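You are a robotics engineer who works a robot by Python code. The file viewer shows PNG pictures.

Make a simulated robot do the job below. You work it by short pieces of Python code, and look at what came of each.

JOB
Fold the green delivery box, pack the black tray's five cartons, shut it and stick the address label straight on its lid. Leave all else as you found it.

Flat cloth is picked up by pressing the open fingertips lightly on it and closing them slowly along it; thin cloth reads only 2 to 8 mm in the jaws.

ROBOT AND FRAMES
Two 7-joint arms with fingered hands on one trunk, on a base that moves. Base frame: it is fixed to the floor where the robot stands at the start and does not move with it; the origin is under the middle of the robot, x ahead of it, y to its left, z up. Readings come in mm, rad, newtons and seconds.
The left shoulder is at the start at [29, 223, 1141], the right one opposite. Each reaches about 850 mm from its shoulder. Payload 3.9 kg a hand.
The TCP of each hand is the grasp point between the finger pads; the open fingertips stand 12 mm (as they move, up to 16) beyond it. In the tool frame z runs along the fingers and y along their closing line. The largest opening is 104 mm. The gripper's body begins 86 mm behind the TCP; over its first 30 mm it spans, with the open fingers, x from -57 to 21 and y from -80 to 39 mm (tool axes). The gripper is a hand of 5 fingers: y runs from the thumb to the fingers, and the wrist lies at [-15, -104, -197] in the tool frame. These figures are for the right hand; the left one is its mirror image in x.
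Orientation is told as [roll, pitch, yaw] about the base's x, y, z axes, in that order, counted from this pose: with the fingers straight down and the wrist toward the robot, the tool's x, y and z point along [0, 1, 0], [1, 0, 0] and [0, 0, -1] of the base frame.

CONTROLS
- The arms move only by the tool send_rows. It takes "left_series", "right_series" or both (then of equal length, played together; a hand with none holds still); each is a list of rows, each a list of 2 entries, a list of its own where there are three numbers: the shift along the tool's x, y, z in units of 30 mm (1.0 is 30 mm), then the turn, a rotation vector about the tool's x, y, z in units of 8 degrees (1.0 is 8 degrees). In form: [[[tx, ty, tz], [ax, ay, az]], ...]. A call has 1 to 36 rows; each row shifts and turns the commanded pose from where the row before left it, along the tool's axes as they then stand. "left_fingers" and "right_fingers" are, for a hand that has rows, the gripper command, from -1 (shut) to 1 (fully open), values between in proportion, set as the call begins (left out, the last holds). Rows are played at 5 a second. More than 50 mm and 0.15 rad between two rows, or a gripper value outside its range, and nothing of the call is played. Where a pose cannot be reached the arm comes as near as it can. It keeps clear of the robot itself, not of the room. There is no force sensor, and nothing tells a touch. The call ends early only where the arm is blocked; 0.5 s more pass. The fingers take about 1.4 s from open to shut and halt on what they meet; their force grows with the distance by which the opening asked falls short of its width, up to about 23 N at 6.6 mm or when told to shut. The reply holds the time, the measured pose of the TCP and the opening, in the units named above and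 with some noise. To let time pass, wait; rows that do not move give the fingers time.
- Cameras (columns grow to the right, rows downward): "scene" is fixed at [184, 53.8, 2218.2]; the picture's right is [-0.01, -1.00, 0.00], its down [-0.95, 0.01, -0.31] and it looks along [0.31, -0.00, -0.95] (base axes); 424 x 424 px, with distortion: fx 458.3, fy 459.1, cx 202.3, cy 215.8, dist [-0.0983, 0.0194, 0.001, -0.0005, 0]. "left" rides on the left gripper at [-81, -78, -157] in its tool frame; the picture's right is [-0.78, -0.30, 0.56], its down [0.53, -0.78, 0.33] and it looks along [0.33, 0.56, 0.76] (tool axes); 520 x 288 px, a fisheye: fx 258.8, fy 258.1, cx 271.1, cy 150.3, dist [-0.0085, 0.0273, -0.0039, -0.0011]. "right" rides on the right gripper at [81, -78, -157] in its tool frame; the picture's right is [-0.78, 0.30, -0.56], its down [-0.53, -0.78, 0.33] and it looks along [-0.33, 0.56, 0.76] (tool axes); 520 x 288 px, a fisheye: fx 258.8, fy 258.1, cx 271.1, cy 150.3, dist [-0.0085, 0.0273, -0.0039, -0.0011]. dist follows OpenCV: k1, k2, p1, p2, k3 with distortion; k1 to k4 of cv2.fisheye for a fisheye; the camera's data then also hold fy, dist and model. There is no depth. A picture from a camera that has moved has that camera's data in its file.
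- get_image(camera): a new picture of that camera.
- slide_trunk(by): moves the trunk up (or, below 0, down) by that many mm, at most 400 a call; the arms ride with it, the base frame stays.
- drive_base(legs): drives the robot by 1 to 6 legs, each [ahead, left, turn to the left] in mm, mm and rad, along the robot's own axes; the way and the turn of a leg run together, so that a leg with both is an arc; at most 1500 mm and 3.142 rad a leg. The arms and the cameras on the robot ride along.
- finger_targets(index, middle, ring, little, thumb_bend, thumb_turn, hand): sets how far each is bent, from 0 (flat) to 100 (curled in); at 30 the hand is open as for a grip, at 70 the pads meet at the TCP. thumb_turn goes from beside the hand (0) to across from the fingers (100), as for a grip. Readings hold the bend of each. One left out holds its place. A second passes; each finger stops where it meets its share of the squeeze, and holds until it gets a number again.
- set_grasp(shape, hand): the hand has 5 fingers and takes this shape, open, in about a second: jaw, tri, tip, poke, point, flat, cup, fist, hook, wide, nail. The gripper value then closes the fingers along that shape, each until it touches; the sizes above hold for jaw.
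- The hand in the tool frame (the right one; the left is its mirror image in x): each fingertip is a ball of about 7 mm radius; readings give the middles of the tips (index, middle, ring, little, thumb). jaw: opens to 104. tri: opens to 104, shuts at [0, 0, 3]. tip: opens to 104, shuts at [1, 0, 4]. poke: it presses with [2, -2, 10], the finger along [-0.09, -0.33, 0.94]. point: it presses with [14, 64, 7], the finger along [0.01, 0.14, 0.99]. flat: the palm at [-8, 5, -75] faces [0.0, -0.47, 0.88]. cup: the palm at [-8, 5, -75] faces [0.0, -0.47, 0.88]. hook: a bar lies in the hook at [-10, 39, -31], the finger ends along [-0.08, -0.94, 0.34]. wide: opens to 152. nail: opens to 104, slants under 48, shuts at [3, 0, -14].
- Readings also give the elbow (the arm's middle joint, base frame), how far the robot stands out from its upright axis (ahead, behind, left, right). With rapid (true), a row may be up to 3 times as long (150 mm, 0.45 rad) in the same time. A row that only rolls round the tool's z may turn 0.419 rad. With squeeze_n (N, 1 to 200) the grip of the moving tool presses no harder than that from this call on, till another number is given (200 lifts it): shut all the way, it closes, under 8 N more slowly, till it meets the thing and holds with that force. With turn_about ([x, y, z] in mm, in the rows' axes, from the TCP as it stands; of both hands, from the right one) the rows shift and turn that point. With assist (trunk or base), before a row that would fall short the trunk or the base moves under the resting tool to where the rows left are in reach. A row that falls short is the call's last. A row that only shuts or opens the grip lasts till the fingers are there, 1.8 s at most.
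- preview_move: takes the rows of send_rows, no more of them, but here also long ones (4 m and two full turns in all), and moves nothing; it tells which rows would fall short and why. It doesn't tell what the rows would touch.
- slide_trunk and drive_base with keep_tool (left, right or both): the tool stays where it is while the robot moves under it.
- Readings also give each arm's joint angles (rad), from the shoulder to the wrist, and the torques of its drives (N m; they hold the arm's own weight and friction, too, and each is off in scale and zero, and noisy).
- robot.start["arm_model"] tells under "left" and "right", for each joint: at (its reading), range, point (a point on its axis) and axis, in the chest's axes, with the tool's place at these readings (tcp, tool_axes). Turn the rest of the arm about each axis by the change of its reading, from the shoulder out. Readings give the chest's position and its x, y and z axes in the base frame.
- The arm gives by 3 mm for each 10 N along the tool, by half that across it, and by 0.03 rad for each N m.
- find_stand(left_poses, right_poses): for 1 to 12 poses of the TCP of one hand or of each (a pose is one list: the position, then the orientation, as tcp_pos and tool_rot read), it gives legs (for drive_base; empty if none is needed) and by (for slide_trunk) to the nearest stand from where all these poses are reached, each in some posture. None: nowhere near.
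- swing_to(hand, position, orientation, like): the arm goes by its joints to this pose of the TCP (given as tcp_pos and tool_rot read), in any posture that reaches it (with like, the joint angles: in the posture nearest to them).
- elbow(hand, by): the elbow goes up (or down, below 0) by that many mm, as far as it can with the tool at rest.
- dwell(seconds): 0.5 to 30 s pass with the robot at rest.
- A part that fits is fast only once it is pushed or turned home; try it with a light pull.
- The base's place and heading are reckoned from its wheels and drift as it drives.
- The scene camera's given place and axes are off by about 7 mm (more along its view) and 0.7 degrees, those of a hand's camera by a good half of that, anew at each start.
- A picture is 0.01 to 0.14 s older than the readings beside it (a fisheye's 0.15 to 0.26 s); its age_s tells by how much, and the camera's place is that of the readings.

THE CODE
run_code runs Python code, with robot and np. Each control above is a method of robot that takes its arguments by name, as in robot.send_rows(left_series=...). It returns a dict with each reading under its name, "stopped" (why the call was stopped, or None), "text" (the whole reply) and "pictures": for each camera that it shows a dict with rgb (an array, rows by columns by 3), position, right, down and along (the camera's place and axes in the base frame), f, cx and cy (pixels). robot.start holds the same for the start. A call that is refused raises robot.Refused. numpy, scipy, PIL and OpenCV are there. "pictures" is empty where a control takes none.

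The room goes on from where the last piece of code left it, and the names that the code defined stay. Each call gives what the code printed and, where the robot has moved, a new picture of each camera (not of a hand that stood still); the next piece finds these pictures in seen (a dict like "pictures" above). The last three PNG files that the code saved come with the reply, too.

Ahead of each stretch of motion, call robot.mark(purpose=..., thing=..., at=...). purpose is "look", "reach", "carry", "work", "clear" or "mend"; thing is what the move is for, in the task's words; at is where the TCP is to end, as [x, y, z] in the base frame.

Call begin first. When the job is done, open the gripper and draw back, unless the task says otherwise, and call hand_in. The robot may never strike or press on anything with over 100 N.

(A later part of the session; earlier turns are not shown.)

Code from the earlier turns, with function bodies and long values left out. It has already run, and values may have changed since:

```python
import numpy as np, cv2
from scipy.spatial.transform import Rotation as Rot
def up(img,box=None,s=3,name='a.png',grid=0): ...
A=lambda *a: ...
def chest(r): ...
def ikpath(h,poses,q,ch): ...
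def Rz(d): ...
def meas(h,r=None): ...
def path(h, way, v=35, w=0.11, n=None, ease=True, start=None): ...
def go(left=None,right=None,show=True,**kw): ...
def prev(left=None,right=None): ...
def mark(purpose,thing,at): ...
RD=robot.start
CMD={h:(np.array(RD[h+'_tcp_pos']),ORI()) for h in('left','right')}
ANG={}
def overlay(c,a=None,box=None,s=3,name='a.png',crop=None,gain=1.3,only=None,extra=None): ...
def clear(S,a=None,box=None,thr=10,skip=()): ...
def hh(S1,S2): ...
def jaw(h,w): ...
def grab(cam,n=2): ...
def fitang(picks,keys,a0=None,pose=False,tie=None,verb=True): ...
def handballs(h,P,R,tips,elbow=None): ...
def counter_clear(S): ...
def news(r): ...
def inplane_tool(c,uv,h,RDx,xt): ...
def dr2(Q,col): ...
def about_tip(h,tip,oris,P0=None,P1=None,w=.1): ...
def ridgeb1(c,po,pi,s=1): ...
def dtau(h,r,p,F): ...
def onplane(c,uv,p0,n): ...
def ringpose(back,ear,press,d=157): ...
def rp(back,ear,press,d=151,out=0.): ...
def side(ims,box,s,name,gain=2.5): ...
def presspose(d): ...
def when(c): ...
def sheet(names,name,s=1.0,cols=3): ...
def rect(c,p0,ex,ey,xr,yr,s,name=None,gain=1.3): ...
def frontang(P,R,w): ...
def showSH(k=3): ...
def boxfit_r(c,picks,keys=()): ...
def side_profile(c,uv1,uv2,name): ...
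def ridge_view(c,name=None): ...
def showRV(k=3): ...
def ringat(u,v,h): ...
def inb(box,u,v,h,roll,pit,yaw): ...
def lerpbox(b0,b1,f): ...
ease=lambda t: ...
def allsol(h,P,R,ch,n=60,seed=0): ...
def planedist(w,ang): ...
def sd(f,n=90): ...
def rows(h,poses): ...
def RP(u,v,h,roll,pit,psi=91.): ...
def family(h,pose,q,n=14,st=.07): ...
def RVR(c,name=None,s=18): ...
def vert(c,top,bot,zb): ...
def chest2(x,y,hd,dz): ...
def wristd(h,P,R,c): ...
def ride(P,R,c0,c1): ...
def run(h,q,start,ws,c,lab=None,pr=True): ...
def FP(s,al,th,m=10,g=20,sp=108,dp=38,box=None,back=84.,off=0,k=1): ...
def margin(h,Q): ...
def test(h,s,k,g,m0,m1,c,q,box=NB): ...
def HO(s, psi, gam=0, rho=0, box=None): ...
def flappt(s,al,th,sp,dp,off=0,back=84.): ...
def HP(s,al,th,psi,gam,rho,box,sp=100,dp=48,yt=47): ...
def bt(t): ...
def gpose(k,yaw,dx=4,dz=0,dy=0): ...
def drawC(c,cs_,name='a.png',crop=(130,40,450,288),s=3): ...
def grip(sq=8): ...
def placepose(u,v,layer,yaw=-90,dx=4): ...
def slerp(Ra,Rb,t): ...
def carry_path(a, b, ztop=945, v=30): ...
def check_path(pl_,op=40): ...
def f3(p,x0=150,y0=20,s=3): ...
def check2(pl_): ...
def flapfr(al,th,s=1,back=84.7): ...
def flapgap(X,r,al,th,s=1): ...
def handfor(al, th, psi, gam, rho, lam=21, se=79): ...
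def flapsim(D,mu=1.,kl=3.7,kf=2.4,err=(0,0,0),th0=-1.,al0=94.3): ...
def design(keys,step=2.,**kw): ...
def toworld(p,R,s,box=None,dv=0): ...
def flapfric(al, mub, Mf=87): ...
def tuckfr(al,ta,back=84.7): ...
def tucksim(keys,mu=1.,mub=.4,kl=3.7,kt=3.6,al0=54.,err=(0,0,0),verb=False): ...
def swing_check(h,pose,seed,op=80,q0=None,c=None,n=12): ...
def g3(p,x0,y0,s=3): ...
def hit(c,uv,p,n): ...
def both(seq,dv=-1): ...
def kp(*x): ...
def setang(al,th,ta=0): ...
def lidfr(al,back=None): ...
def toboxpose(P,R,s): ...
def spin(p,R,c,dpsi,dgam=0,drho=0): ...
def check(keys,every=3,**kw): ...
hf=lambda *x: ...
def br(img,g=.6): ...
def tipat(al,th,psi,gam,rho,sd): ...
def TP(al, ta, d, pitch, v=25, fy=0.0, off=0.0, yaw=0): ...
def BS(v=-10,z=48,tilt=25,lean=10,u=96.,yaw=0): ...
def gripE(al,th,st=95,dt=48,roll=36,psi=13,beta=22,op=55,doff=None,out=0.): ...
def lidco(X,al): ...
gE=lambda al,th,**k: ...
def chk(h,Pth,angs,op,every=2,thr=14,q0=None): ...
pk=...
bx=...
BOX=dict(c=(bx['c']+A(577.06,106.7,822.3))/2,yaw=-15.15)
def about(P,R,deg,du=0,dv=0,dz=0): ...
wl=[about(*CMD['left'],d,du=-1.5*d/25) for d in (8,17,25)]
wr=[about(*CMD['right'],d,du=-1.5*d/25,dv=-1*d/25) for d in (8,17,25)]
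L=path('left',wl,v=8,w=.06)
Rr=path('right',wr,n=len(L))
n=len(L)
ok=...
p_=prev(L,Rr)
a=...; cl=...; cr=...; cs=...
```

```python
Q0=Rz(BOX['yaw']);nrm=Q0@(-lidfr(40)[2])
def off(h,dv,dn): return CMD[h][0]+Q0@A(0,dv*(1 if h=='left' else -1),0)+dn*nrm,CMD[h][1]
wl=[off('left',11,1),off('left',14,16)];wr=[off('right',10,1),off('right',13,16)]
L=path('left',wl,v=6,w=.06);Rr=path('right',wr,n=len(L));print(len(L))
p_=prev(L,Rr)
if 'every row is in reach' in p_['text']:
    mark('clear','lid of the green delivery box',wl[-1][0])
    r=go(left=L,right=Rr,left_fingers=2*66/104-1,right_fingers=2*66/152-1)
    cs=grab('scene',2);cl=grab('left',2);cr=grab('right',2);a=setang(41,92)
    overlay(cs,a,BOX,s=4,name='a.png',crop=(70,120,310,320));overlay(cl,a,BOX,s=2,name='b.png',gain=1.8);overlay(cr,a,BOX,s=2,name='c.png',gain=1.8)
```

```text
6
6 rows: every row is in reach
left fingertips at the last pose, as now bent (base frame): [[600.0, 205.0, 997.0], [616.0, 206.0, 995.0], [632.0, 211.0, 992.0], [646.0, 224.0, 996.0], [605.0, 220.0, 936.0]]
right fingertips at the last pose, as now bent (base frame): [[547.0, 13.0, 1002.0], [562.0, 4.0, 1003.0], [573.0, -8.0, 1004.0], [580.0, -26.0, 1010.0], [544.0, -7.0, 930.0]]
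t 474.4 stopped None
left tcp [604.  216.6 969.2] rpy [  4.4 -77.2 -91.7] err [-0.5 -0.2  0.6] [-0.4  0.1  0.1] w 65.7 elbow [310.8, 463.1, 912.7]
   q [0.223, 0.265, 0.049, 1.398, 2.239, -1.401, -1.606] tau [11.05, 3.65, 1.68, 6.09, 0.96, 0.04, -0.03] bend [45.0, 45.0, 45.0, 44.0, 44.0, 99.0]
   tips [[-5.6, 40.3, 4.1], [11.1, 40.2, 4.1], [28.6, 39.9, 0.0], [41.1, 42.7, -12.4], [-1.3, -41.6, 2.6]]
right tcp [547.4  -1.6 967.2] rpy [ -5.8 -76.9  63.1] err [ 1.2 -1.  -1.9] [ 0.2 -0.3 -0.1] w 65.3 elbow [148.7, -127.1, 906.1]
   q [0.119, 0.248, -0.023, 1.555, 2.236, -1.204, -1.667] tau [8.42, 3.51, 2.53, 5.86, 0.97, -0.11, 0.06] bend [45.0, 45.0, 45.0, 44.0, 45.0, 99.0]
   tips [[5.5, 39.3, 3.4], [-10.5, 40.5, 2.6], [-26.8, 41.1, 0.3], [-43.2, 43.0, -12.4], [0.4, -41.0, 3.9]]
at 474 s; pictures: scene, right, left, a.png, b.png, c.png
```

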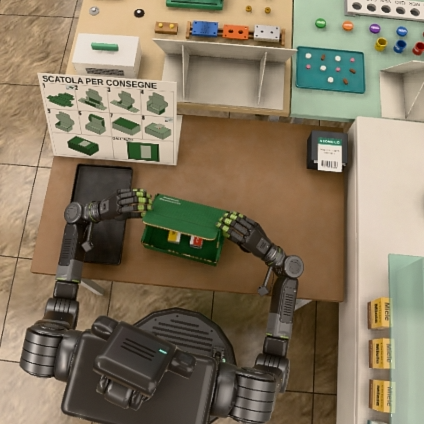

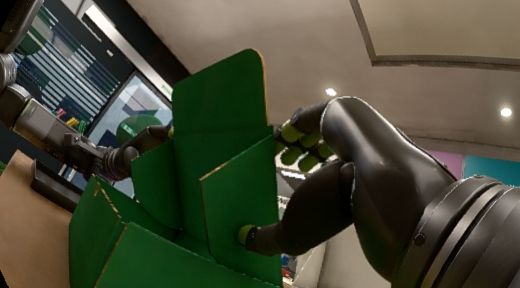

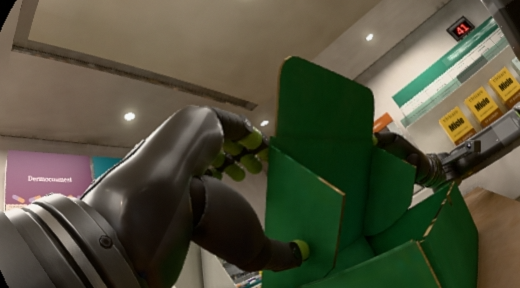

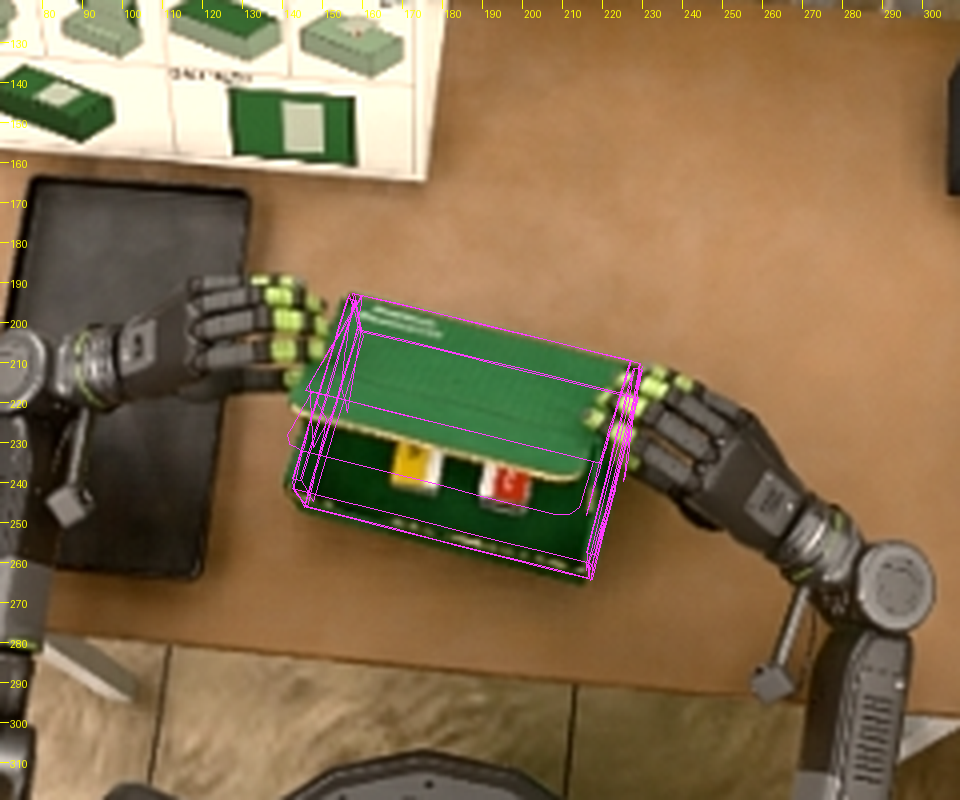

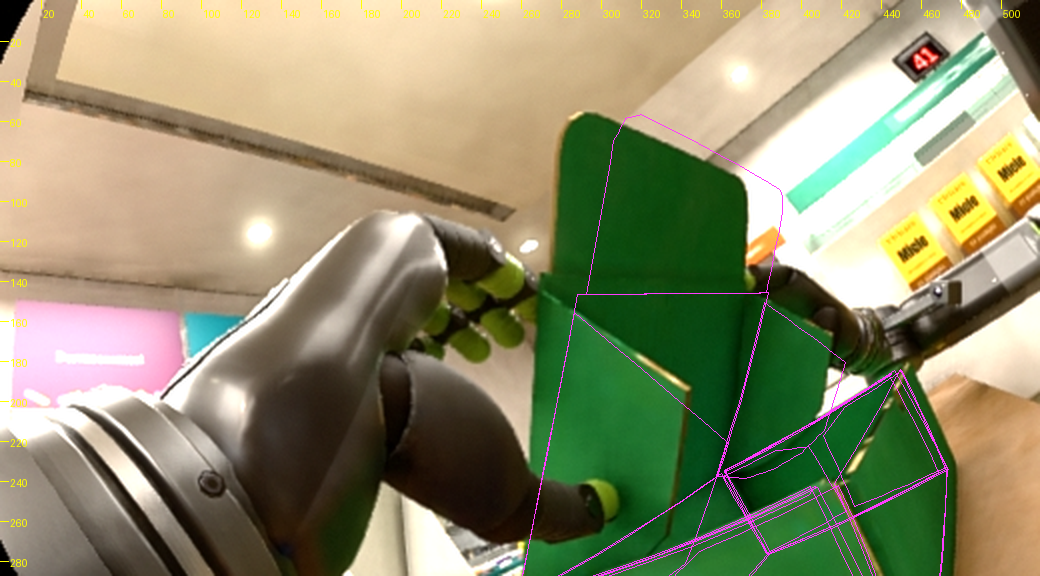

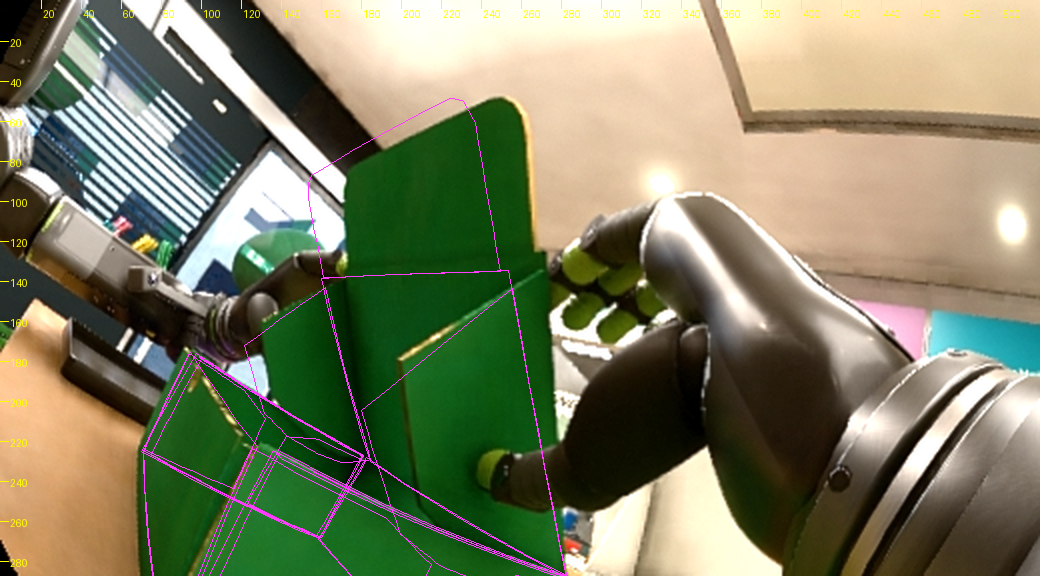

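```python
up(br(cl['rgb'],.5),(240,120,490,288),4,'a.png',20);up(br(cr['rgb'],.5),(60,110,310,288),4,'b.png',20);up(br(cs['rgb']),(125,180,245,275),8,'c.png',10)
```

```text
at 474 s; pictures: a.png, b.png, c.png
```

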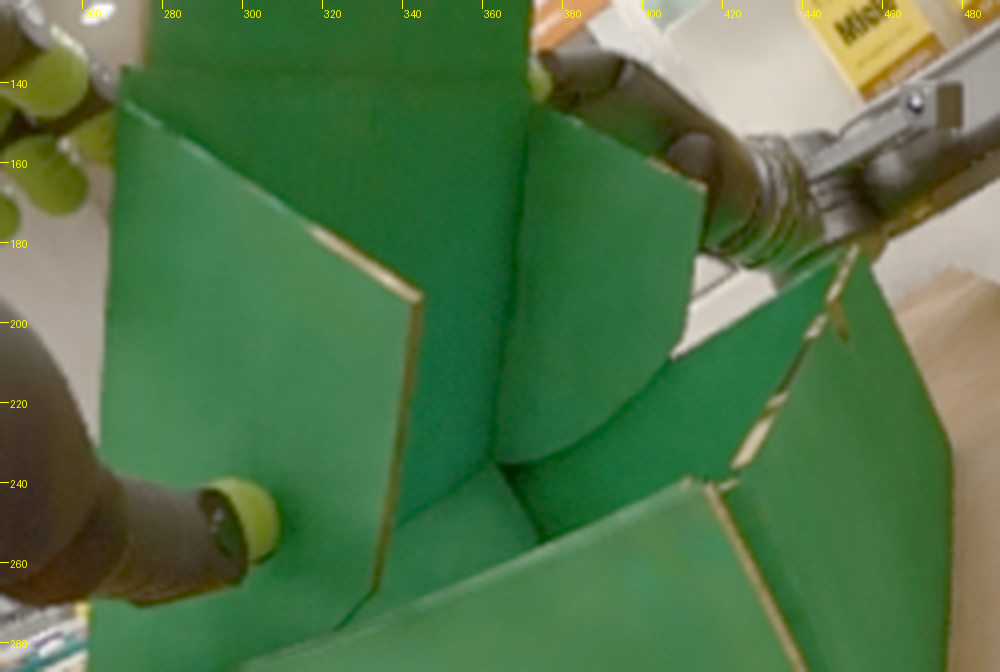

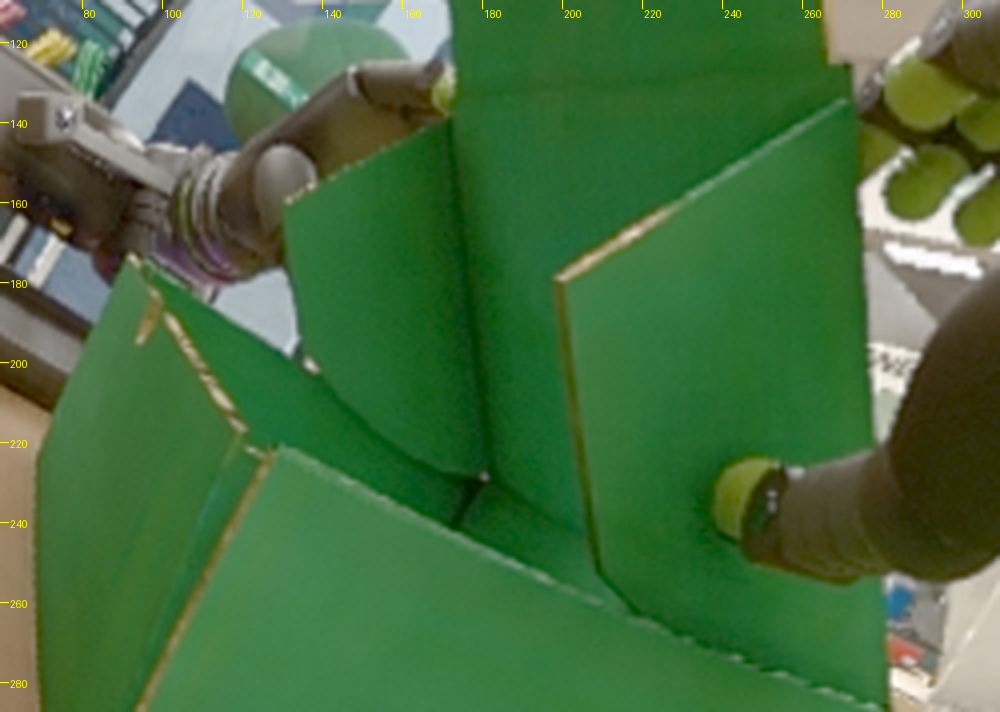

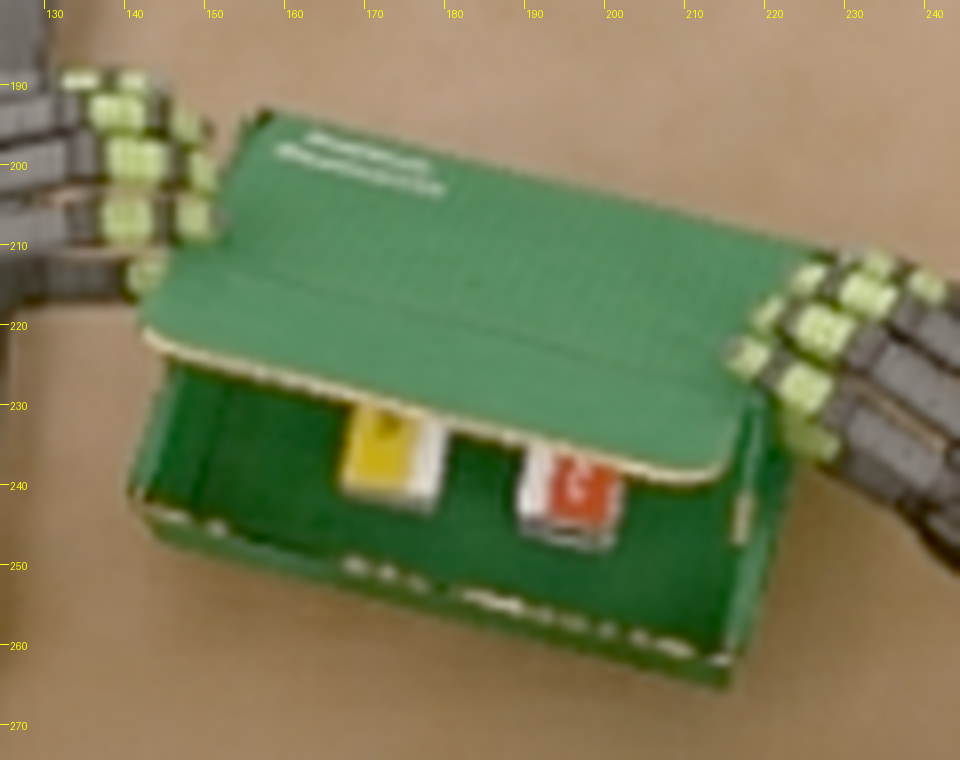

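```python
pk=[(cl,(270.5,136.5),'lid',302,107),(cl,(344.5,193.5),'flapL',271,175),(cl,(415.5,166),'flapR',271,-175),(cl,(363,235),'lid',155.5,-105.5),(cl,(453,182),'front',-154.5,-114),(cl,(417,241),'front',-154.5,114),(cl,(477,232),'base',-77,-117),
    (cr,(272,125.3),'lid',302,-107),(cr,(199,179),'flapR',271,-175),(cr,(131.5,160),'flapL',271,175),(cr,(181.5,229),'lid',155.5,105.5),(cr,(93,174),'front',-154.5,114),(cr,(126.5,222.5),'front',-154.5,-114),(cr,(69.5,222),'base',-77,117),
    (cs,(141,242),'front',-154.5,114),(cs,(215.5,261.7),'front',-154.5,-114)]
a,bx=fitang(pk,['lid','flapL','flapR','back','front'],a0=setang(48,92),pose=True);print(bx,180-a['back']-a['lid'])
overlay(cs,a,bx,s=4,name='a.png',crop=(70,120,310,320));overlay(cl,a,bx,s=2,name='b.png',gain=1.8);overlay(cr,a,bx,s=2,name='c.png',gain=1.8)
for h in ('left','right'):
    S=handballs(h,*meas(h),np.array(RD[h+'_fingertips']));print(h,clear(S,a,bx,thr=10))
```

```text
{'lid': 41.0, 'flapL': 89.3, 'flapR': 87.5, 'back': 89.0, 'front': 88.2} [-4.2 -0.7 -0.4] res [ 0.2  1.2  0.2 -0.4 -0.   0.9 -1.3  0.8 -2.4  1.2  0.1 -1.3 -0.5 -0.3
 -0.7  0.4  0.4 -1.4 -1.5 -0.4  1.  -0.3  1.9  1.3 -0.9 -2.2 -0.9  1.3
  1.9 -0.2  1.3 -0.7]
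{'c': array([572.86126032, 107.59774549, 822.3       ]), 'yaw': np.float64(-15.522843302210337)} 50.04772958938769
left lid/index2:0 lid/indexT:0 flapL/index2:0 flapL/indexT:3 flapL/thumbT:4 tuck/index2:5 tuck/indexT:8
right lid/index2:1 lid/indexT:1 flapR/index2:1 flapR/thumbT:1 flapR/indexT:4 tuck/index2:8 flapR/thumb:9
at 474 s; pictures: a.png, b.png, c.png
```

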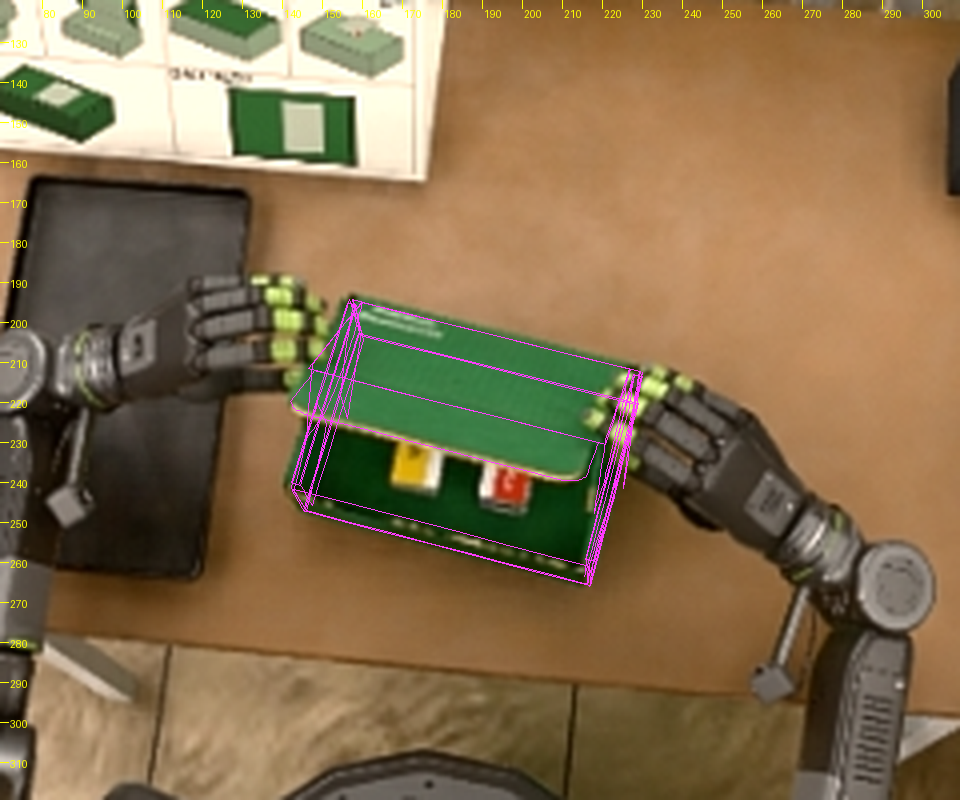

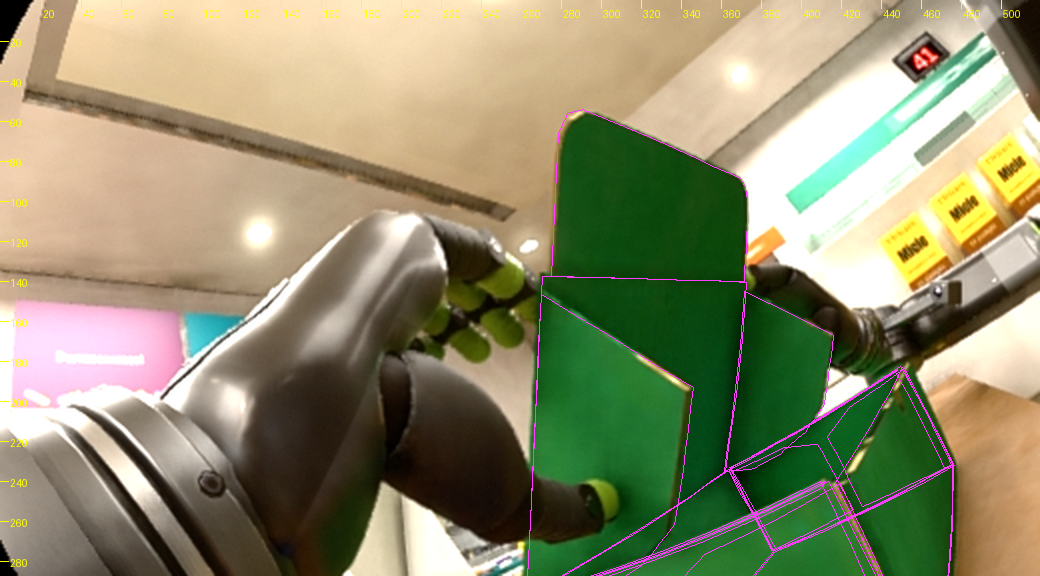

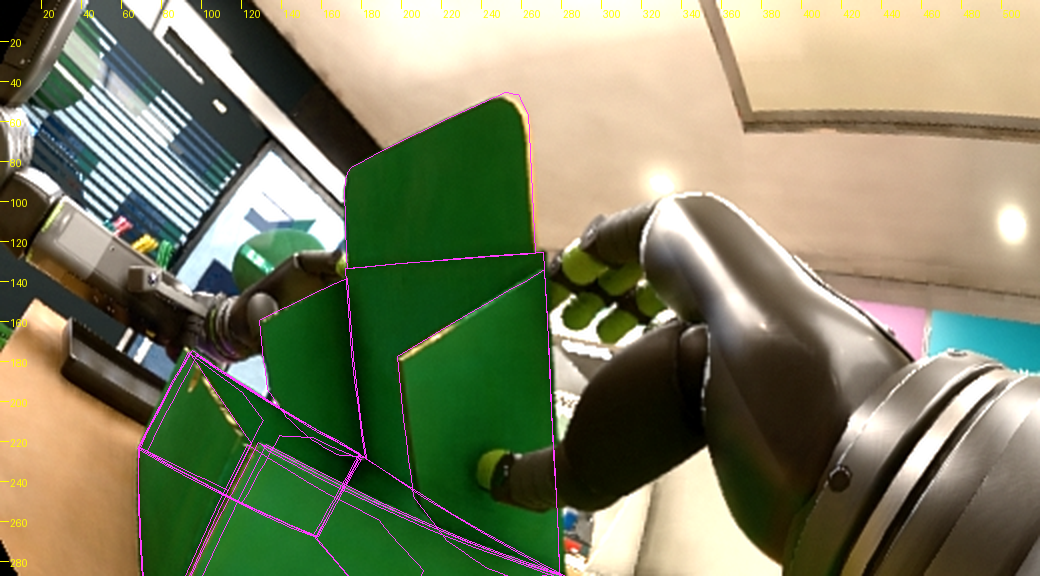

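```python
BOX=dict(c=bx['c']+A(.5,.4,0),yaw=-15.45);BK=88.5;ANG.update(back=88.5,front=87.5,lid=41.5,flapL=88.5,flapR=88.5,tuck=0)
def frame2(a,b,A_,B_,roll):
    # rotation taking tool segment a->b onto A_->B_, rolled about it
    e=(b-a)/np.linalg.norm(b-a);E=(B_-A_)/np.linalg.norm(B_-A_)
    f=A(0,0,1)-e[2]*e;f/=np.linalg.norm(f);F=A(0,-1,0)+E[1]*E;F/=np.linalg.norm(F)
    R=np.c_[E,F,np.cross(E,F)]@np.c_[e,f,np.cross(e,f)].T
    return Rot.from_rotvec(E*np.radians(roll)).as_matrix()@R
def gripH(al,kind,s=70,vb=25,vl=65,zb=62,roll=0,op=None):
    H,es,ni=lidfr(al);Bk=A(78+zb/np.tan(np.radians(BK))+7.2,vb,zb);Ld=H+s*es-8.7*ni+A(0,vl,0)
    if op is None: op=np.sqrt(((Bk-Ld)**2).sum()-36)-15
    t=jaw('left',op)
    if kind==2: R=frame2(t[4],t[0],Bk,Ld,roll);p=Bk-R@t[4]
    else: R=frame2(t[kind_f],t[4],Bk,Ld,roll);p=Bk-R@t[kind_f]
    return p,R,op
import itertools,re
def mincl(S,a,skip):
    t=clear(S,a,thr=30);o=[(int(x.split(':')[1]),x) for x in t.split() if x.split(':')[0].split('/')[1] not in skip];return min(o) if o else (30,'')
res=[];ch=chest(RD)
for kind,kind_f in ((2,0),(1,0),(1,2)):
  for s,vb,vl,roll in itertools.product((60,85),(10,35,60),(30,55,80),range(-75,76,15)):
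    worst=[];ok=True
    for al in (55,20):
        p,R,op=gripH(al,kind,s,vb,vl,roll=roll)
        if op>104: ok=False;break
        W=toworld(p,R,-1);wd=wristd('right',*W,ch)
        if wd>625: ok=False;break
        S=handballs('right',*W,jaw('right',op));zm=min(q[2]-r_ for n_,q,r_ in S)
        if zm<838: ok=False;break
        worst.append((mincl(S,setang(al,88.5,100),('thumbT','indexT') if kind_f==0 else ('thumbT','ringT')),wd,round(op)))
    if ok and min(w[0][0] for w in worst)>=-1: res.append((kind,kind_f,s,vb,vl,roll,worst))
for x in sorted(res,key=lambda x:(x[0],max(w[1] for w in x[-1]))): print(x)
```

```text
(1, 2, 85, 35, 55, -30, [((0, 'back/littleT:0'), 550, 91), ((0, 'back/middleT:0'), 495, 87)])
(1, 2, 85, 60, 80, -30, [((0, 'back/littleT:0'), 550, 91), ((0, 'back/middleT:0'), 495, 87)])
(1, 2, 85, 10, 30, -30, [((0, 'back/littleT:0'), 551, 91), ((0, 'back/middleT:0'), 496, 87)])
(1, 2, 85, 60, 55, -45, [((3, 'back/littleT:3'), 551, 89), ((1, 'back/middleT:1'), 460, 86)])
(1, 2, 85, 35, 30, -45, [((3, 'back/littleT:3'), 554, 89), ((1, 'back/middleT:1'), 463, 86)])
(1, 2, 60, 60, 55, -45, [((3, 'back/littleT:3'), 563, 64), ((0, 'back/middleT:0'), 481, 61)])
(1, 2, 60, 35, 30, -45, [((3, 'back/littleT:3'), 565, 64), ((0, 'back/middleT:0'), 484, 61)])
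(1, 2, 60, 35, 55, -30, [((1, 'back/littleT:1'), 572, 66), ((0, 'back/middleT:0'), 528, 64)])
(1, 2, 60, 60, 80, -30, [((1, 'back/littleT:1'), 572, 66), ((0, 'back/middleT:0'), 529, 64)])
(1, 2, 60, 10, 30, -30, [((1, 'back/littleT:1'), 573, 66), ((0, 'back/middleT:0'), 529, 64)])
(1, 2, 85, 60, 30, -60, [((4, 'back/middleT:4'), 576, 93), ((1, 'back/little2:1'), 463, 90)])
(1, 2, 85, 60, 55, -60, [((2, 'back/middleT:2'), 584, 89), ((-1, 'back/middleT:-1'), 477, 86)])
(1, 2, 85, 10, 55, -30, [((3, 'back/littleT:3'), 585, 98), ((-1, 'back/middleT:-1'), 540, 95)])
(1, 2, 85, 35, 80, -30, [((3, 'back/littleT:3'), 585, 98), ((-1, 'back/middleT:-1'), 540, 95)])
(1, 2, 60, 60, 30, -60, [((4, 'back/middleT:4'), 587, 69), ((1, 'back/littleT:1'), 482, 67)])
(1, 2, 85, 35, 30, -60, [((2, 'back/middleT:2'), 588, 89), ((-1, 'back/middleT:-1'), 482, 86)])
(1, 2, 85, 60, 30, -75, [((1, 'back/middleT:1'), 615, 93), ((0, 'back/middleT:0'), 497, 90)])
at 474 s; pictures: none, as the robot has not moved
```

```python
kind_f=2
def gH(al,op=88,vb=15,dvl=18,zb=60,roll=None,gap=0.,lift=0.):
    H,es,ni=lidfr(al);t=jaw('left',op);D_=np.linalg.norm(t[2]-t[4])
    Bk=A(78+zb/np.tan(np.radians(BK))+7.0+gap,vb,zb)
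    from scipy.optimize import brentq
    f=lambda s:H+s*es-(8.7+lift)*ni+A(0,vb+dvl,0)
    s=brentq(lambda s:np.linalg.norm(f(s)-Bk)-D_,20,140)
    if roll is None: roll=np.interp(al,[0,55],[-30,-33])
    R=frame2(t[2],t[4],Bk,f(s),roll);gH.s=s
    return Bk-R@t[2],R
q=RD['right_joint angles'];Wc=CMD['right'];WH=toworld(*gH(55),-1)
print(np.degrees(Rot.from_matrix(WH[1]@Wc[1].T).magnitude()),gH(55)[1].round(2))
mid=[(Wc[0]*(1-t)+WH[0]*t+np.sin(np.pi*t)*(Q0@A(20,-60,30)),slerp(Wc[1],WH[1],t)) for t in np.linspace(.05,.95,15)]
o=ikpath('right',mid+[WH],q,ch);print([x[0].round(2).tolist() for x in o[::3]])
q=o[-1][0]
for al in (55,45,35,25,15,5,0):
    p,R=gH(al);W=toworld(p,R,-1);x=ikpath('right',[W,W],q,ch)[-1];q=x[0]
    S=handballs('right',*W,jaw('right',88),x[2])
    print(al,round(gH.s),p.round(),q.round(2),x[2].round(),wristd('right',*W,ch),clear(S,setang(al,88.5,100),thr=12),counter_clear(S),round(min(c[2]-r_ for n_,c,r_ in S)))
    if al in(55,15): print('    ',(p+jaw('left',88)@R.T).round().tolist(),'cam',(p+R@A(-81,-78,-157)).round(),'wrist',(p+R@A(15,-104,-197)).round())
```

```text
133.38917404251276 [[-0.56  0.62 -0.56]
 [ 0.47 -0.32 -0.82]
 [-0.68 -0.72 -0.12]]
[[0.12, 0.3, -0.04, 1.59, 2.22, -1.13, -1.52], [0.19, 0.49, -0.16, 1.66, 2.12, -0.89, -0.95], [0.37, 0.66, -0.37, 1.66, 1.99, -0.77, -0.33], [0.59, 0.7, -0.6, 1.58, 1.85, -0.84, 0.23], [0.77, 0.6, -0.78, 1.41, 1.79, -1.01, 0.65], [0.89, 0.43, -0.89, 1.16, 1.83, -1.18, 0.92]]
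55 86 [ 70.  18. 116.] [ 0.89  0.43 -0.89  1.16  1.83 -1.18  0.92] [ 323. -206. 1033.] 556 back/ringT:0 back/littleT:1 lid/thumbT:1 back/little2:3 lid/thumb:5 back/ring2:6 back/middleT:7 lid/middleT:8 back/little1:11 lid/ringT:11 lid/little1:12 (134, 'fore') 868
     [[103.0, -3.0, 84.0], [93.0, 4.0, 72.0], [87.0, 15.0, 60.0], [87.0, 38.0, 53.0], [37.0, 33.0, 154.0]] cam [154. 134. 246.] wrist [107. 220. 204.]
45 86 [ 62.  18. 114.] [ 0.84  0.47 -0.88  1.29  1.77 -1.08  0.88] [ 306. -217. 1025.] 536 back/ringT:0 lid/thumbT:1 back/littleT:2 back/little2:3 back/middleT:5 lid/thumb:5 back/ring2:6 lid/middleT:6 back/palm:8 lid/palm:8 back/little1:9 lid/little1:9 flapR/palm:9 lid/ringT:11 flapR/little1:11 outR/palm:11 back/middle2:12 (122, 'fore') 868
35 87 [ 55.  19. 110.] [ 0.78  0.51 -0.87  1.4   1.71 -0.97  0.82] [ 289. -225. 1017.] 516 back/ringT:0 lid/thumbT:1 back/littleT:2 back/middleT:3 back/little2:4 lid/middleT:4 back/ring2:5 back/palm:5 lid/palm:5 lid/thumb:5 back/little1:6 lid/little1:6 flapR/palm:6 outR/palm:7 flapR/little1:8 earBR/palm:9 ridgeR/palm:9 back/middle2:10 lid/middle2:10 inR/palm:10 lid/ringT:11 back/indexT:12 lid/indexT:12 ridgeR/little1:12 (112, 'fore') 868
25 89 [ 48.  19. 104.] [ 0.72  0.55 -0.86  1.48  1.65 -0.87  0.75] [ 272. -231. 1009.] 499 back/ringT:0 back/middleT:1 back/palm:1 lid/thumbT:1 lid/palm:1 back/little1:2 lid/middleT:2 lid/little1:2 flapR/palm:2 back/littleT:3 back/little2:4 flapR/little1:4 outR/palm:4 back/ring2:5 lid/thumb:5 ridgeR/palm:5 earBR/palm:6 inR/palm:6 back/middle2:8 lid/middle2:8 ridgeR/little1:8 back/indexT:9 lid/indexT:9 inR/little1:9 earBR/little1:10 outR/little1:10 lid/ring2:11 lid/ringT:11 lid/little2:12 (101, 'fore') 869
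15 91 [42. 19. 98.] [ 0.66  0.57 -0.85  1.55  1.6  -0.76  0.66] [ 256. -234. 1001.] 485 back/palm:-2 lid/palm:-2 flapR/palm:-2 back/middleT:-1 back/little1:-1 lid/little1:-1 back/ringT:0 lid/middleT:0 lid/thumbT:1 flapR/little1:1 outR/palm:1 ridgeR/palm:1 inR/palm:2 earBR/palm:3 back/ring2:4 back/little2:4 back/littleT:4 ridgeR/little1:4 lid/thumb:5 inR/little1:5 back/middle2:6 lid/middle2:6 back/indexT:7 lid/indexT:7 earBR/little1:7 outR/little1:8 back/ring1:9 lid/ring1:9 lid/ring2:10 lid/little2:10 back/index2:11 lid/index2:11 lid/ringT:11 (93, 'fore') 869
     [[88.0, -2.0, 89.0], [86.0, 5.0, 74.0], [87.0, 15.0, 60.0], [90.0, 37.0, 54.0], [-7.0, 33.0, 110.0]] cam [ 39. 140. 249.] wrist [ 21. 224. 185.]
5 93 [36. 19. 91.] [ 0.6   0.58 -0.83  1.61  1.56 -0.66  0.54] [ 239. -235.  991.] 474 back/little1:-5 back/palm:-5 lid/little1:-5 lid/palm:-5 flapR/palm:-5 back/middleT:-3 ridgeR/palm:-3 lid/middleT:-2 flapR/little1:-2 outR/palm:-2 inR/palm:-2 back/ringT:0 earBR/palm:0 lid/thumbT:1 ridgeR/little1:1 inR/little1:2 back/middle2:3 lid/middle2:3 back/indexT:4 back/ring2:4 lid/indexT:4 back/little2:5 back/littleT:5 lid/thumb:5 earBR/little1:5 back/ring1:6 lid/ring1:6 outR/little1:6 lid/little2:8 back/index2:9 lid/index2:9 lid/ring2:9 lid/ringT:11 (86, 'fore') 869
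0 95 [34. 19. 87.] [ 0.56  0.58 -0.82  1.62  1.55 -0.61  0.46] [ 231. -234.  986.] 470 back/little1:-7 back/palm:-7 lid/little1:-7 lid/palm:-7 flapR/palm:-6 back/middleT:-4 ridgeR/palm:-4 inR/palm:-4 flapR/little1:-3 outR/palm:-3 lid/middleT:-2 earBR/palm:-1 back/ringT:0 ridgeR/little1:0 inR/little1:0 lid/thumbT:1 back/middle2:2 lid/middle2:2 back/indexT:3 back/ring2:3 lid/indexT:3 back/ring1:4 lid/ring1:4 back/little2:5 back/littleT:5 lid/thumb:5 earBR/little1:5 outR/little1:5 back/index2:8 lid/index2:8 lid/little2:8 lid/ring2:9 lid/ringT:11 (84, 'fore') 870
at 474 s; pictures: none, as the robot has not moved
```

```python
for zb,dvl,roll in itertools.product((60,68),(0,10,18),(-35,-42,-50)):
    out=[]
    for al in (55,35,18):
        p,R=gH(al,zb=zb,dvl=dvl,roll=roll,vb=20);W=toworld(p,R,-1);S=handballs('right',*W,jaw('right',88));a=setang(al,88.5,100)
        t=dict((x.split(':')[0],int(x.split(':')[1])) for x in clear(S,a,thr=25).split())
        g=lambda k:min([v for n_,v in t.items() if re.search(k,n_)]+[25])
        out.append((g('middleT'),g('ringT'),g('littleT'),g('palm|1$|bulb|2$'),wristd('right',*W,ch)))
    print(zb,dvl,roll,out)
```

```text
60 0 -35 [(7, 0, 0, 2, 538), (4, 0, 0, 1, 493), (1, 0, 1, -2, 460)]
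60 0 -42 [(6, 0, 2, 5, 555), (3, 0, 2, 4, 504), (0, 0, 3, 3, 465)]
60 0 -50 [(4, 0, 5, 7, 574), (2, 0, 5, 6, 517), (-1, 0, 4, 5, 472)]
60 10 -35 [(7, 0, 1, 3, 550), (3, 0, 2, 3, 507), (0, 0, 3, 1, 475)]
60 10 -42 [(5, 0, 3, 6, 565), (2, 0, 4, 6, 516), (-1, 0, 4, 5, 479)]
60 10 -50 [(3, 0, 6, 7, 582), (1, 0, 6, 6, 528), (-2, 0, 6, 5, 484)]
60 18 -35 [(6, 0, 2, 4, 560), (3, 0, 3, 5, 520), (-1, 0, 5, 4, 489)]
60 18 -42 [(5, 0, 4, 7, 574), (1, 0, 5, 6, 528), (-2, 0, 6, 5, 492)]
60 18 -50 [(3, 0, 7, 8, 589), (0, 0, 7, 7, 538), (-3, 0, 7, 4, 495)]
68 0 -35 [(7, 0, 0, 2, 529), (4, 0, 1, 1, 481), (1, 0, 1, 1, 449)]
68 0 -42 [(5, 0, 2, 5, 545), (2, 0, 2, 4, 491), (0, 0, 3, 2, 453)]
68 0 -50 [(4, 0, 5, 7, 563), (1, 0, 5, 6, 504), (-1, 0, 4, 4, 459)]
68 10 -35 [(6, 0, 1, 3, 540), (3, 0, 2, 3, 496), (0, 0, 3, 3, 465)]
68 10 -42 [(5, 0, 3, 6, 555), (2, 0, 4, 6, 504), (-1, 0, 5, 4, 467)]
68 10 -50 [(3, 0, 6, 7, 571), (0, 0, 6, 6, 514), (-3, 0, 6, 5, 470)]
68 18 -35 [(6, 0, 2, 4, 551), (2, 0, 4, 5, 509), (-1, 0, 5, 4, 479)]
68 18 -42 [(4, 0, 4, 7, 564), (1, 0, 5, 6, 516), (-2, 0, 6, 5, 480)]
68 18 -50 [(2, 0, 7, 7, 579), (-1, 0, 7, 6, 524), (-4, 0, 7, 5, 481)]
at 474 s; pictures: none, as the robot has not moved
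```

```python
gh=lambda al,**k: gH(al,**dict(dict(zb=65,dvl=14,roll=-42,vb=15),**k))
pH,RH=gh(55,gap=1.5);p0,Rb0=toboxpose(*CMD['right'],-1);print(p0.round(),pH.round())
seq=[(A(12,150,162),slerp(Rb0,RH,.12)),(A(55,168,188),slerp(Rb0,RH,.5)),(A(86,118,170),slerp(Rb0,RH,.88)),(pH+A(12,32,16),RH),(pH,RH)]
wr=[toworld(p,R,-1) for p,R in seq]
Rr=path('right',wr,v=26,w=.14);print(len(Rr))
SS,o=chk('right',Rr,ANG,lambda i:min(88,66+10*i),1,thr=12)
Sl=handballs('left',*meas('left'),jaw('left',66));print([hh(Sl,S) for S in SS[-3:]])
p_=prev(None,Rr)
```

```text
[  3. 112. 147.] [ 68.  14. 120.]
25
r 0 [   6. -125.  152.] [ 0.12  0.3  -0.02  1.59  2.23 -1.16 -1.55] 0.0 [ 143. -141.  910.] lid/indexT:9 flapR/indexT:9 (125, 'wrist')
r 1 [   9. -138.  156.] [ 0.11  0.35 -0.02  1.62  2.23 -1.12 -1.45] 0.0 [ 138. -156.  915.]  (113, 'wrist')
r 2 [  11. -148.  161.] [ 0.11  0.4  -0.02  1.65  2.22 -1.07 -1.34] 0.0 [ 135. -170.  920.]  (104, 'wrist')
r 3 [  13. -153.  164.] [ 0.12  0.45 -0.04  1.68  2.2  -1.02 -1.22] 0.0 [ 131. -184.  927.]  (102, 'wrist')
r 4 [  16. -158.  168.] [ 0.13  0.5  -0.06  1.71  2.17 -0.96 -1.1 ] 0.0 [ 130. -199.  935.]  (94, 'fore')
r 5 [  21. -162.  173.] [ 0.15  0.56 -0.09  1.72  2.15 -0.91 -0.96] 0.0 [ 132. -216.  946.]  (79, 'fore')
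r 6 [  26. -165.  177.] [ 0.18  0.62 -0.14  1.74  2.12 -0.87 -0.81] 0.0 [ 136. -233.  958.]  (65, 'fore')
r 7 [  33. -167.  181.] [ 0.24  0.68 -0.19  1.74  2.08 -0.84 -0.64] 0.0 [ 143. -250.  973.]  (55, 'fore')
r 8 [  40. -169.  184.] [ 0.3   0.74 -0.26  1.73  2.04 -0.83 -0.47] 0.0 [ 153. -265.  988.]  (51, 'fore')
r 9 [  48. -169.  187.] [ 0.38  0.78 -0.33  1.71  2.   -0.83 -0.3 ] 0.0 [ 165. -277. 1004.]  (47, 'fore')
r 10 [  54. -168.  188.] [ 0.46  0.8  -0.4   1.68  1.95 -0.86 -0.13] 0.0 [ 179. -286. 1017.]  (40, 'fore')
r 11 [  60. -166.  188.] [ 0.55  0.81 -0.47  1.64  1.91 -0.9   0.03] 0.0 [ 194. -290. 1029.]  (37, 'fore')
r 12 [  66. -161.  186.] [ 0.64  0.8  -0.54  1.6   1.87 -0.97  0.18] 0.0 [ 211. -291. 1038.]  (38, 'fore')
r 13 [  71. -154.  184.] [ 0.72  0.78 -0.61  1.54  1.84 -1.04  0.32] 0.0 [ 230. -288. 1046.]  (43, 'fore')
r 14 [  76. -146.  181.] [ 0.79  0.74 -0.66  1.47  1.82 -1.11  0.43] 0.0 [ 250. -283. 1053.]  (50, 'fore')
r 15 [  80. -137.  178.] [ 0.86  0.7  -0.71  1.4   1.81 -1.18  0.53] 0.0 [ 268. -276. 1058.]  (59, 'fore')
r 16 [  84. -128.  174.] [ 0.91  0.66 -0.75  1.34  1.81 -1.24  0.6 ] 0.0 [ 284. -267. 1063.]  (69, 'fore')
r 17 [  86. -118.  170.] [ 0.94  0.62 -0.79  1.27  1.81 -1.29  0.66] 0.0 [ 298. -259. 1066.]  (79, 'fore')
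r 18 [  87. -106.  165.] [ 0.97  0.58 -0.82  1.21  1.81 -1.33  0.72] 0.0 [ 311. -248. 1068.]  (91, 'fore')
r 19 [ 86. -88. 157.] [ 0.99  0.52 -0.85  1.16  1.8  -1.35  0.77] 0.0 [ 324. -235. 1068.]  (105, 'fore')
r 20 [ 85. -70. 148.] [ 1.    0.47 -0.87  1.11  1.8  -1.36  0.81] 0.0 [ 335. -223. 1066.]  (119, 'fore')
r 21 [ 82. -53. 140.] [ 1.01  0.44 -0.89  1.09  1.79 -1.36  0.84] 0.0 [ 341. -212. 1063.]  (130, 'fore')
r 22 [ 78. -40. 133.] [ 1.    0.42 -0.9   1.09  1.77 -1.33  0.86] 0.0 [ 343. -206. 1059.] back/ringT:12 lid/ringT:12 (136, 'fore')
r 23 [ 74. -27. 127.] [ 0.98  0.4  -0.91  1.1   1.76 -1.31  0.87] 0.0 [ 344. -201. 1055.] back/ringT:7 lid/ringT:8 back/littleT:10 back/middleT:12 lid/middleT:12 (142, 'fore')
r 24 [ 68. -14. 120.] [ 0.97  0.38 -0.92  1.12  1.75 -1.28  0.89] 0.0 [ 344. -196. 1050.] back/ringT:2 back/littleT:5 back/middleT:6 lid/middleT:6 back/ring2:8 back/little2:8 lid/ringT:8 lid/thumbT:9 lid/ring2:11 (146, 'fore')
['indexT-thumbT:146', 'indexT-thumbT:134', 'indexT-thumbT:122']
25 rows: every row is in reach
right fingertips at the last pose, as now bent (base frame): [[665.0, 87.0, 916.0], [656.0, 78.0, 905.0], [648.0, 68.0, 894.0], [645.0, 50.0, 885.0], [606.0, 72.0, 970.0]]
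at 474 s; pictures: scene
```

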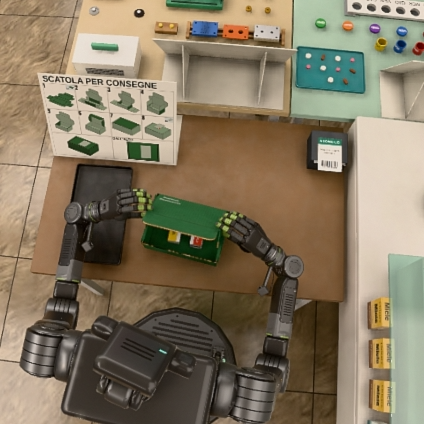

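```python
seq=[(A(14,130,160),slerp(Rb0,RH,.05)),(A(52,124,188),slerp(Rb0,RH,.27)),(A(82,88,176),slerp(Rb0,RH,.65)),(pH+A(16,30,22),slerp(Rb0,RH,.94)),(pH,RH)]
wr=[toworld(p,R,-1) for p,R in seq]
Rr=path('right',wr,v=24,w=.14);print(len(Rr))
SS,o=chk('right',Rr,ANG,lambda i:min(88,66+10*i),1,thr=12)
p_=prev(None,Rr)
```

```text
21
r 0 [  10. -126.  155.] [ 0.13  0.3  -0.02  1.58  2.24 -1.17 -1.56] 0.0 [ 148. -142.  910.]  (124, 'wrist')
r 1 [  16. -130.  162.] [ 0.14  0.34 -0.03  1.61  2.22 -1.11 -1.46] 0.0 [ 148. -153.  914.]  (120, 'wrist')
r 2 [  22. -130.  169.] [ 0.16  0.37 -0.06  1.64  2.19 -1.04 -1.33] 0.0 [ 150. -165.  919.]  (121, 'wrist')
r 3 [  31. -129.  177.] [ 0.19  0.42 -0.09  1.67  2.15 -0.97 -1.19] 0.0 [ 155. -179.  927.]  (117, 'fore')
r 4 [  40. -127.  183.] [ 0.23  0.47 -0.15  1.69  2.1  -0.9  -1.02] 0.0 [ 162. -196.  937.]  (101, 'fore')
r 5 [  49. -125.  188.] [ 0.28  0.53 -0.21  1.7   2.05 -0.84 -0.84] 0.0 [ 170. -213.  949.]  (87, 'fore')
r 6 [  56. -123.  188.] [ 0.34  0.58 -0.27  1.7   2.   -0.79 -0.66] 0.0 [ 179. -229.  962.]  (75, 'fore')
r 7 [  62. -119.  187.] [ 0.4   0.63 -0.35  1.69  1.93 -0.77 -0.46] 0.0 [ 190. -243.  976.]  (68, 'fore')
r 8 [  68. -114.  186.] [ 0.48  0.66 -0.43  1.67  1.87 -0.77 -0.26] 0.0 [ 203. -253.  990.]  (67, 'fore')
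r 9 [  73. -107.  184.] [ 0.56  0.67 -0.51  1.65  1.8  -0.79 -0.06] 0.0 [ 218. -259. 1003.]  (70, 'fore')
r 10 [  77. -100.  181.] [ 0.63  0.67 -0.58  1.62  1.75 -0.84  0.12] 0.0 [ 234. -262. 1015.]  (69, 'fore')
r 11 [ 80. -93. 178.] [ 0.71  0.66 -0.63  1.57  1.72 -0.9   0.28] 0.0 [ 250. -261. 1024.]  (72, 'fore')
r 12 [ 83. -86. 175.] [ 0.77  0.64 -0.69  1.52  1.7  -0.97  0.41] 0.0 [ 266. -258. 1033.]  (76, 'fore')
r 13 [ 85. -79. 170.] [ 0.83  0.61 -0.73  1.46  1.7  -1.04  0.52] 0.0 [ 282. -252. 1040.]  (84, 'fore')
r 14 [ 86. -71. 165.] [ 0.88  0.57 -0.77  1.38  1.71 -1.11  0.61] 0.0 [ 297. -245. 1046.]  (93, 'fore')
r 15 [ 87. -64. 158.] [ 0.92  0.53 -0.8   1.31  1.72 -1.18  0.68] 0.0 [ 311. -236. 1051.]  (104, 'fore')
r 16 [ 86. -56. 151.] [ 0.95  0.49 -0.83  1.24  1.73 -1.23  0.74] 0.0 [ 323. -226. 1054.]  (114, 'fore')
r 17 [ 85. -47. 145.] [ 0.97  0.46 -0.85  1.18  1.73 -1.27  0.78] 0.0 [ 332. -217. 1055.]  (124, 'fore')
r 18 [ 82. -38. 138.] [ 0.97  0.43 -0.87  1.15  1.74 -1.29  0.82] 0.0 [ 338. -209. 1055.]  (133, 'fore')
r 19 [ 76. -27. 129.] [ 0.97  0.4  -0.89  1.13  1.74 -1.3   0.85] 0.0 [ 341. -202. 1052.] back/ringT:11 lid/ringT:11 (140, 'fore')
r 20 [ 68. -14. 120.] [ 0.96  0.38 -0.91  1.12  1.73 -1.29  0.89] 0.0 [ 344. -194. 1048.] back/ringT:2 back/littleT:5 back/middleT:6 lid/middleT:6 back/ring2:8 back/little2:8 lid/ringT:8 lid/thumbT:9 lid/ring2:11 (148, 'fore')
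21 rows: every row is in reach
right fingertips at the last pose, as now bent (base frame): [[665.0, 87.0, 916.0], [656.0, 78.0, 905.0], [648.0, 68.0, 895.0], [645.0, 51.0, 885.0], [606.0, 72.0, 970.0]]
at 474 s; pictures: scene
```

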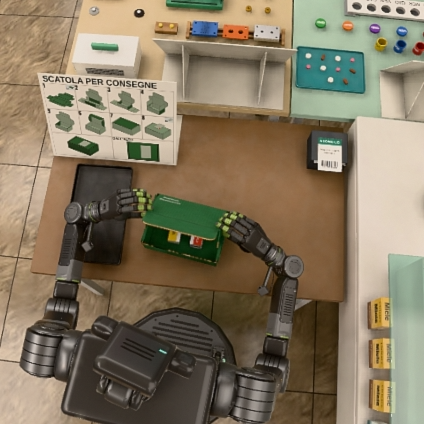

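```python
mark('reach','lid and back wall of the green delivery box',wr[-1][0])
r=go(right=Rr,right_fingers=2*88/152-1)
cs=grab('scene',2);cl=grab('left',2);cr=grab('right',2)
overlay(cs,ANG,BOX,s=4,name='a.png',crop=(70,120,310,320));overlay(cl,ANG,BOX,s=2,name='b.png',gain=1.8);overlay(cr,ANG,BOX,s=2,name='c.png',gain=1.5)
```

```text
t 479.6 stopped None
right tcp [637.3  75.5 941.4] rpy [70.1 45.4 11.1] err [ 2.1 -0.5 -1.4] [ 0.  -0.1  0.2] w 87.9 elbow [346.0, -197.0, 1053.7]
   q [0.988, 0.387, -0.965, 1.112, 1.777, -1.262, 0.874] tau [17.59, 2.33, 6.02, 3.77, 0.71, 0.29, 0.09] bend [36.0, 36.0, 36.0, 38.0, 36.0, 98.0]
   tips [[6.3, 50.7, 3.5], [-11.4, 50.4, 4.4], [-26.4, 51.8, 0.8], [-43.1, 49.4, -15.5], [0.5, -51.3, 3.3]]
at 480 s; pictures: scene, right, a.png, b.png, c.png
```

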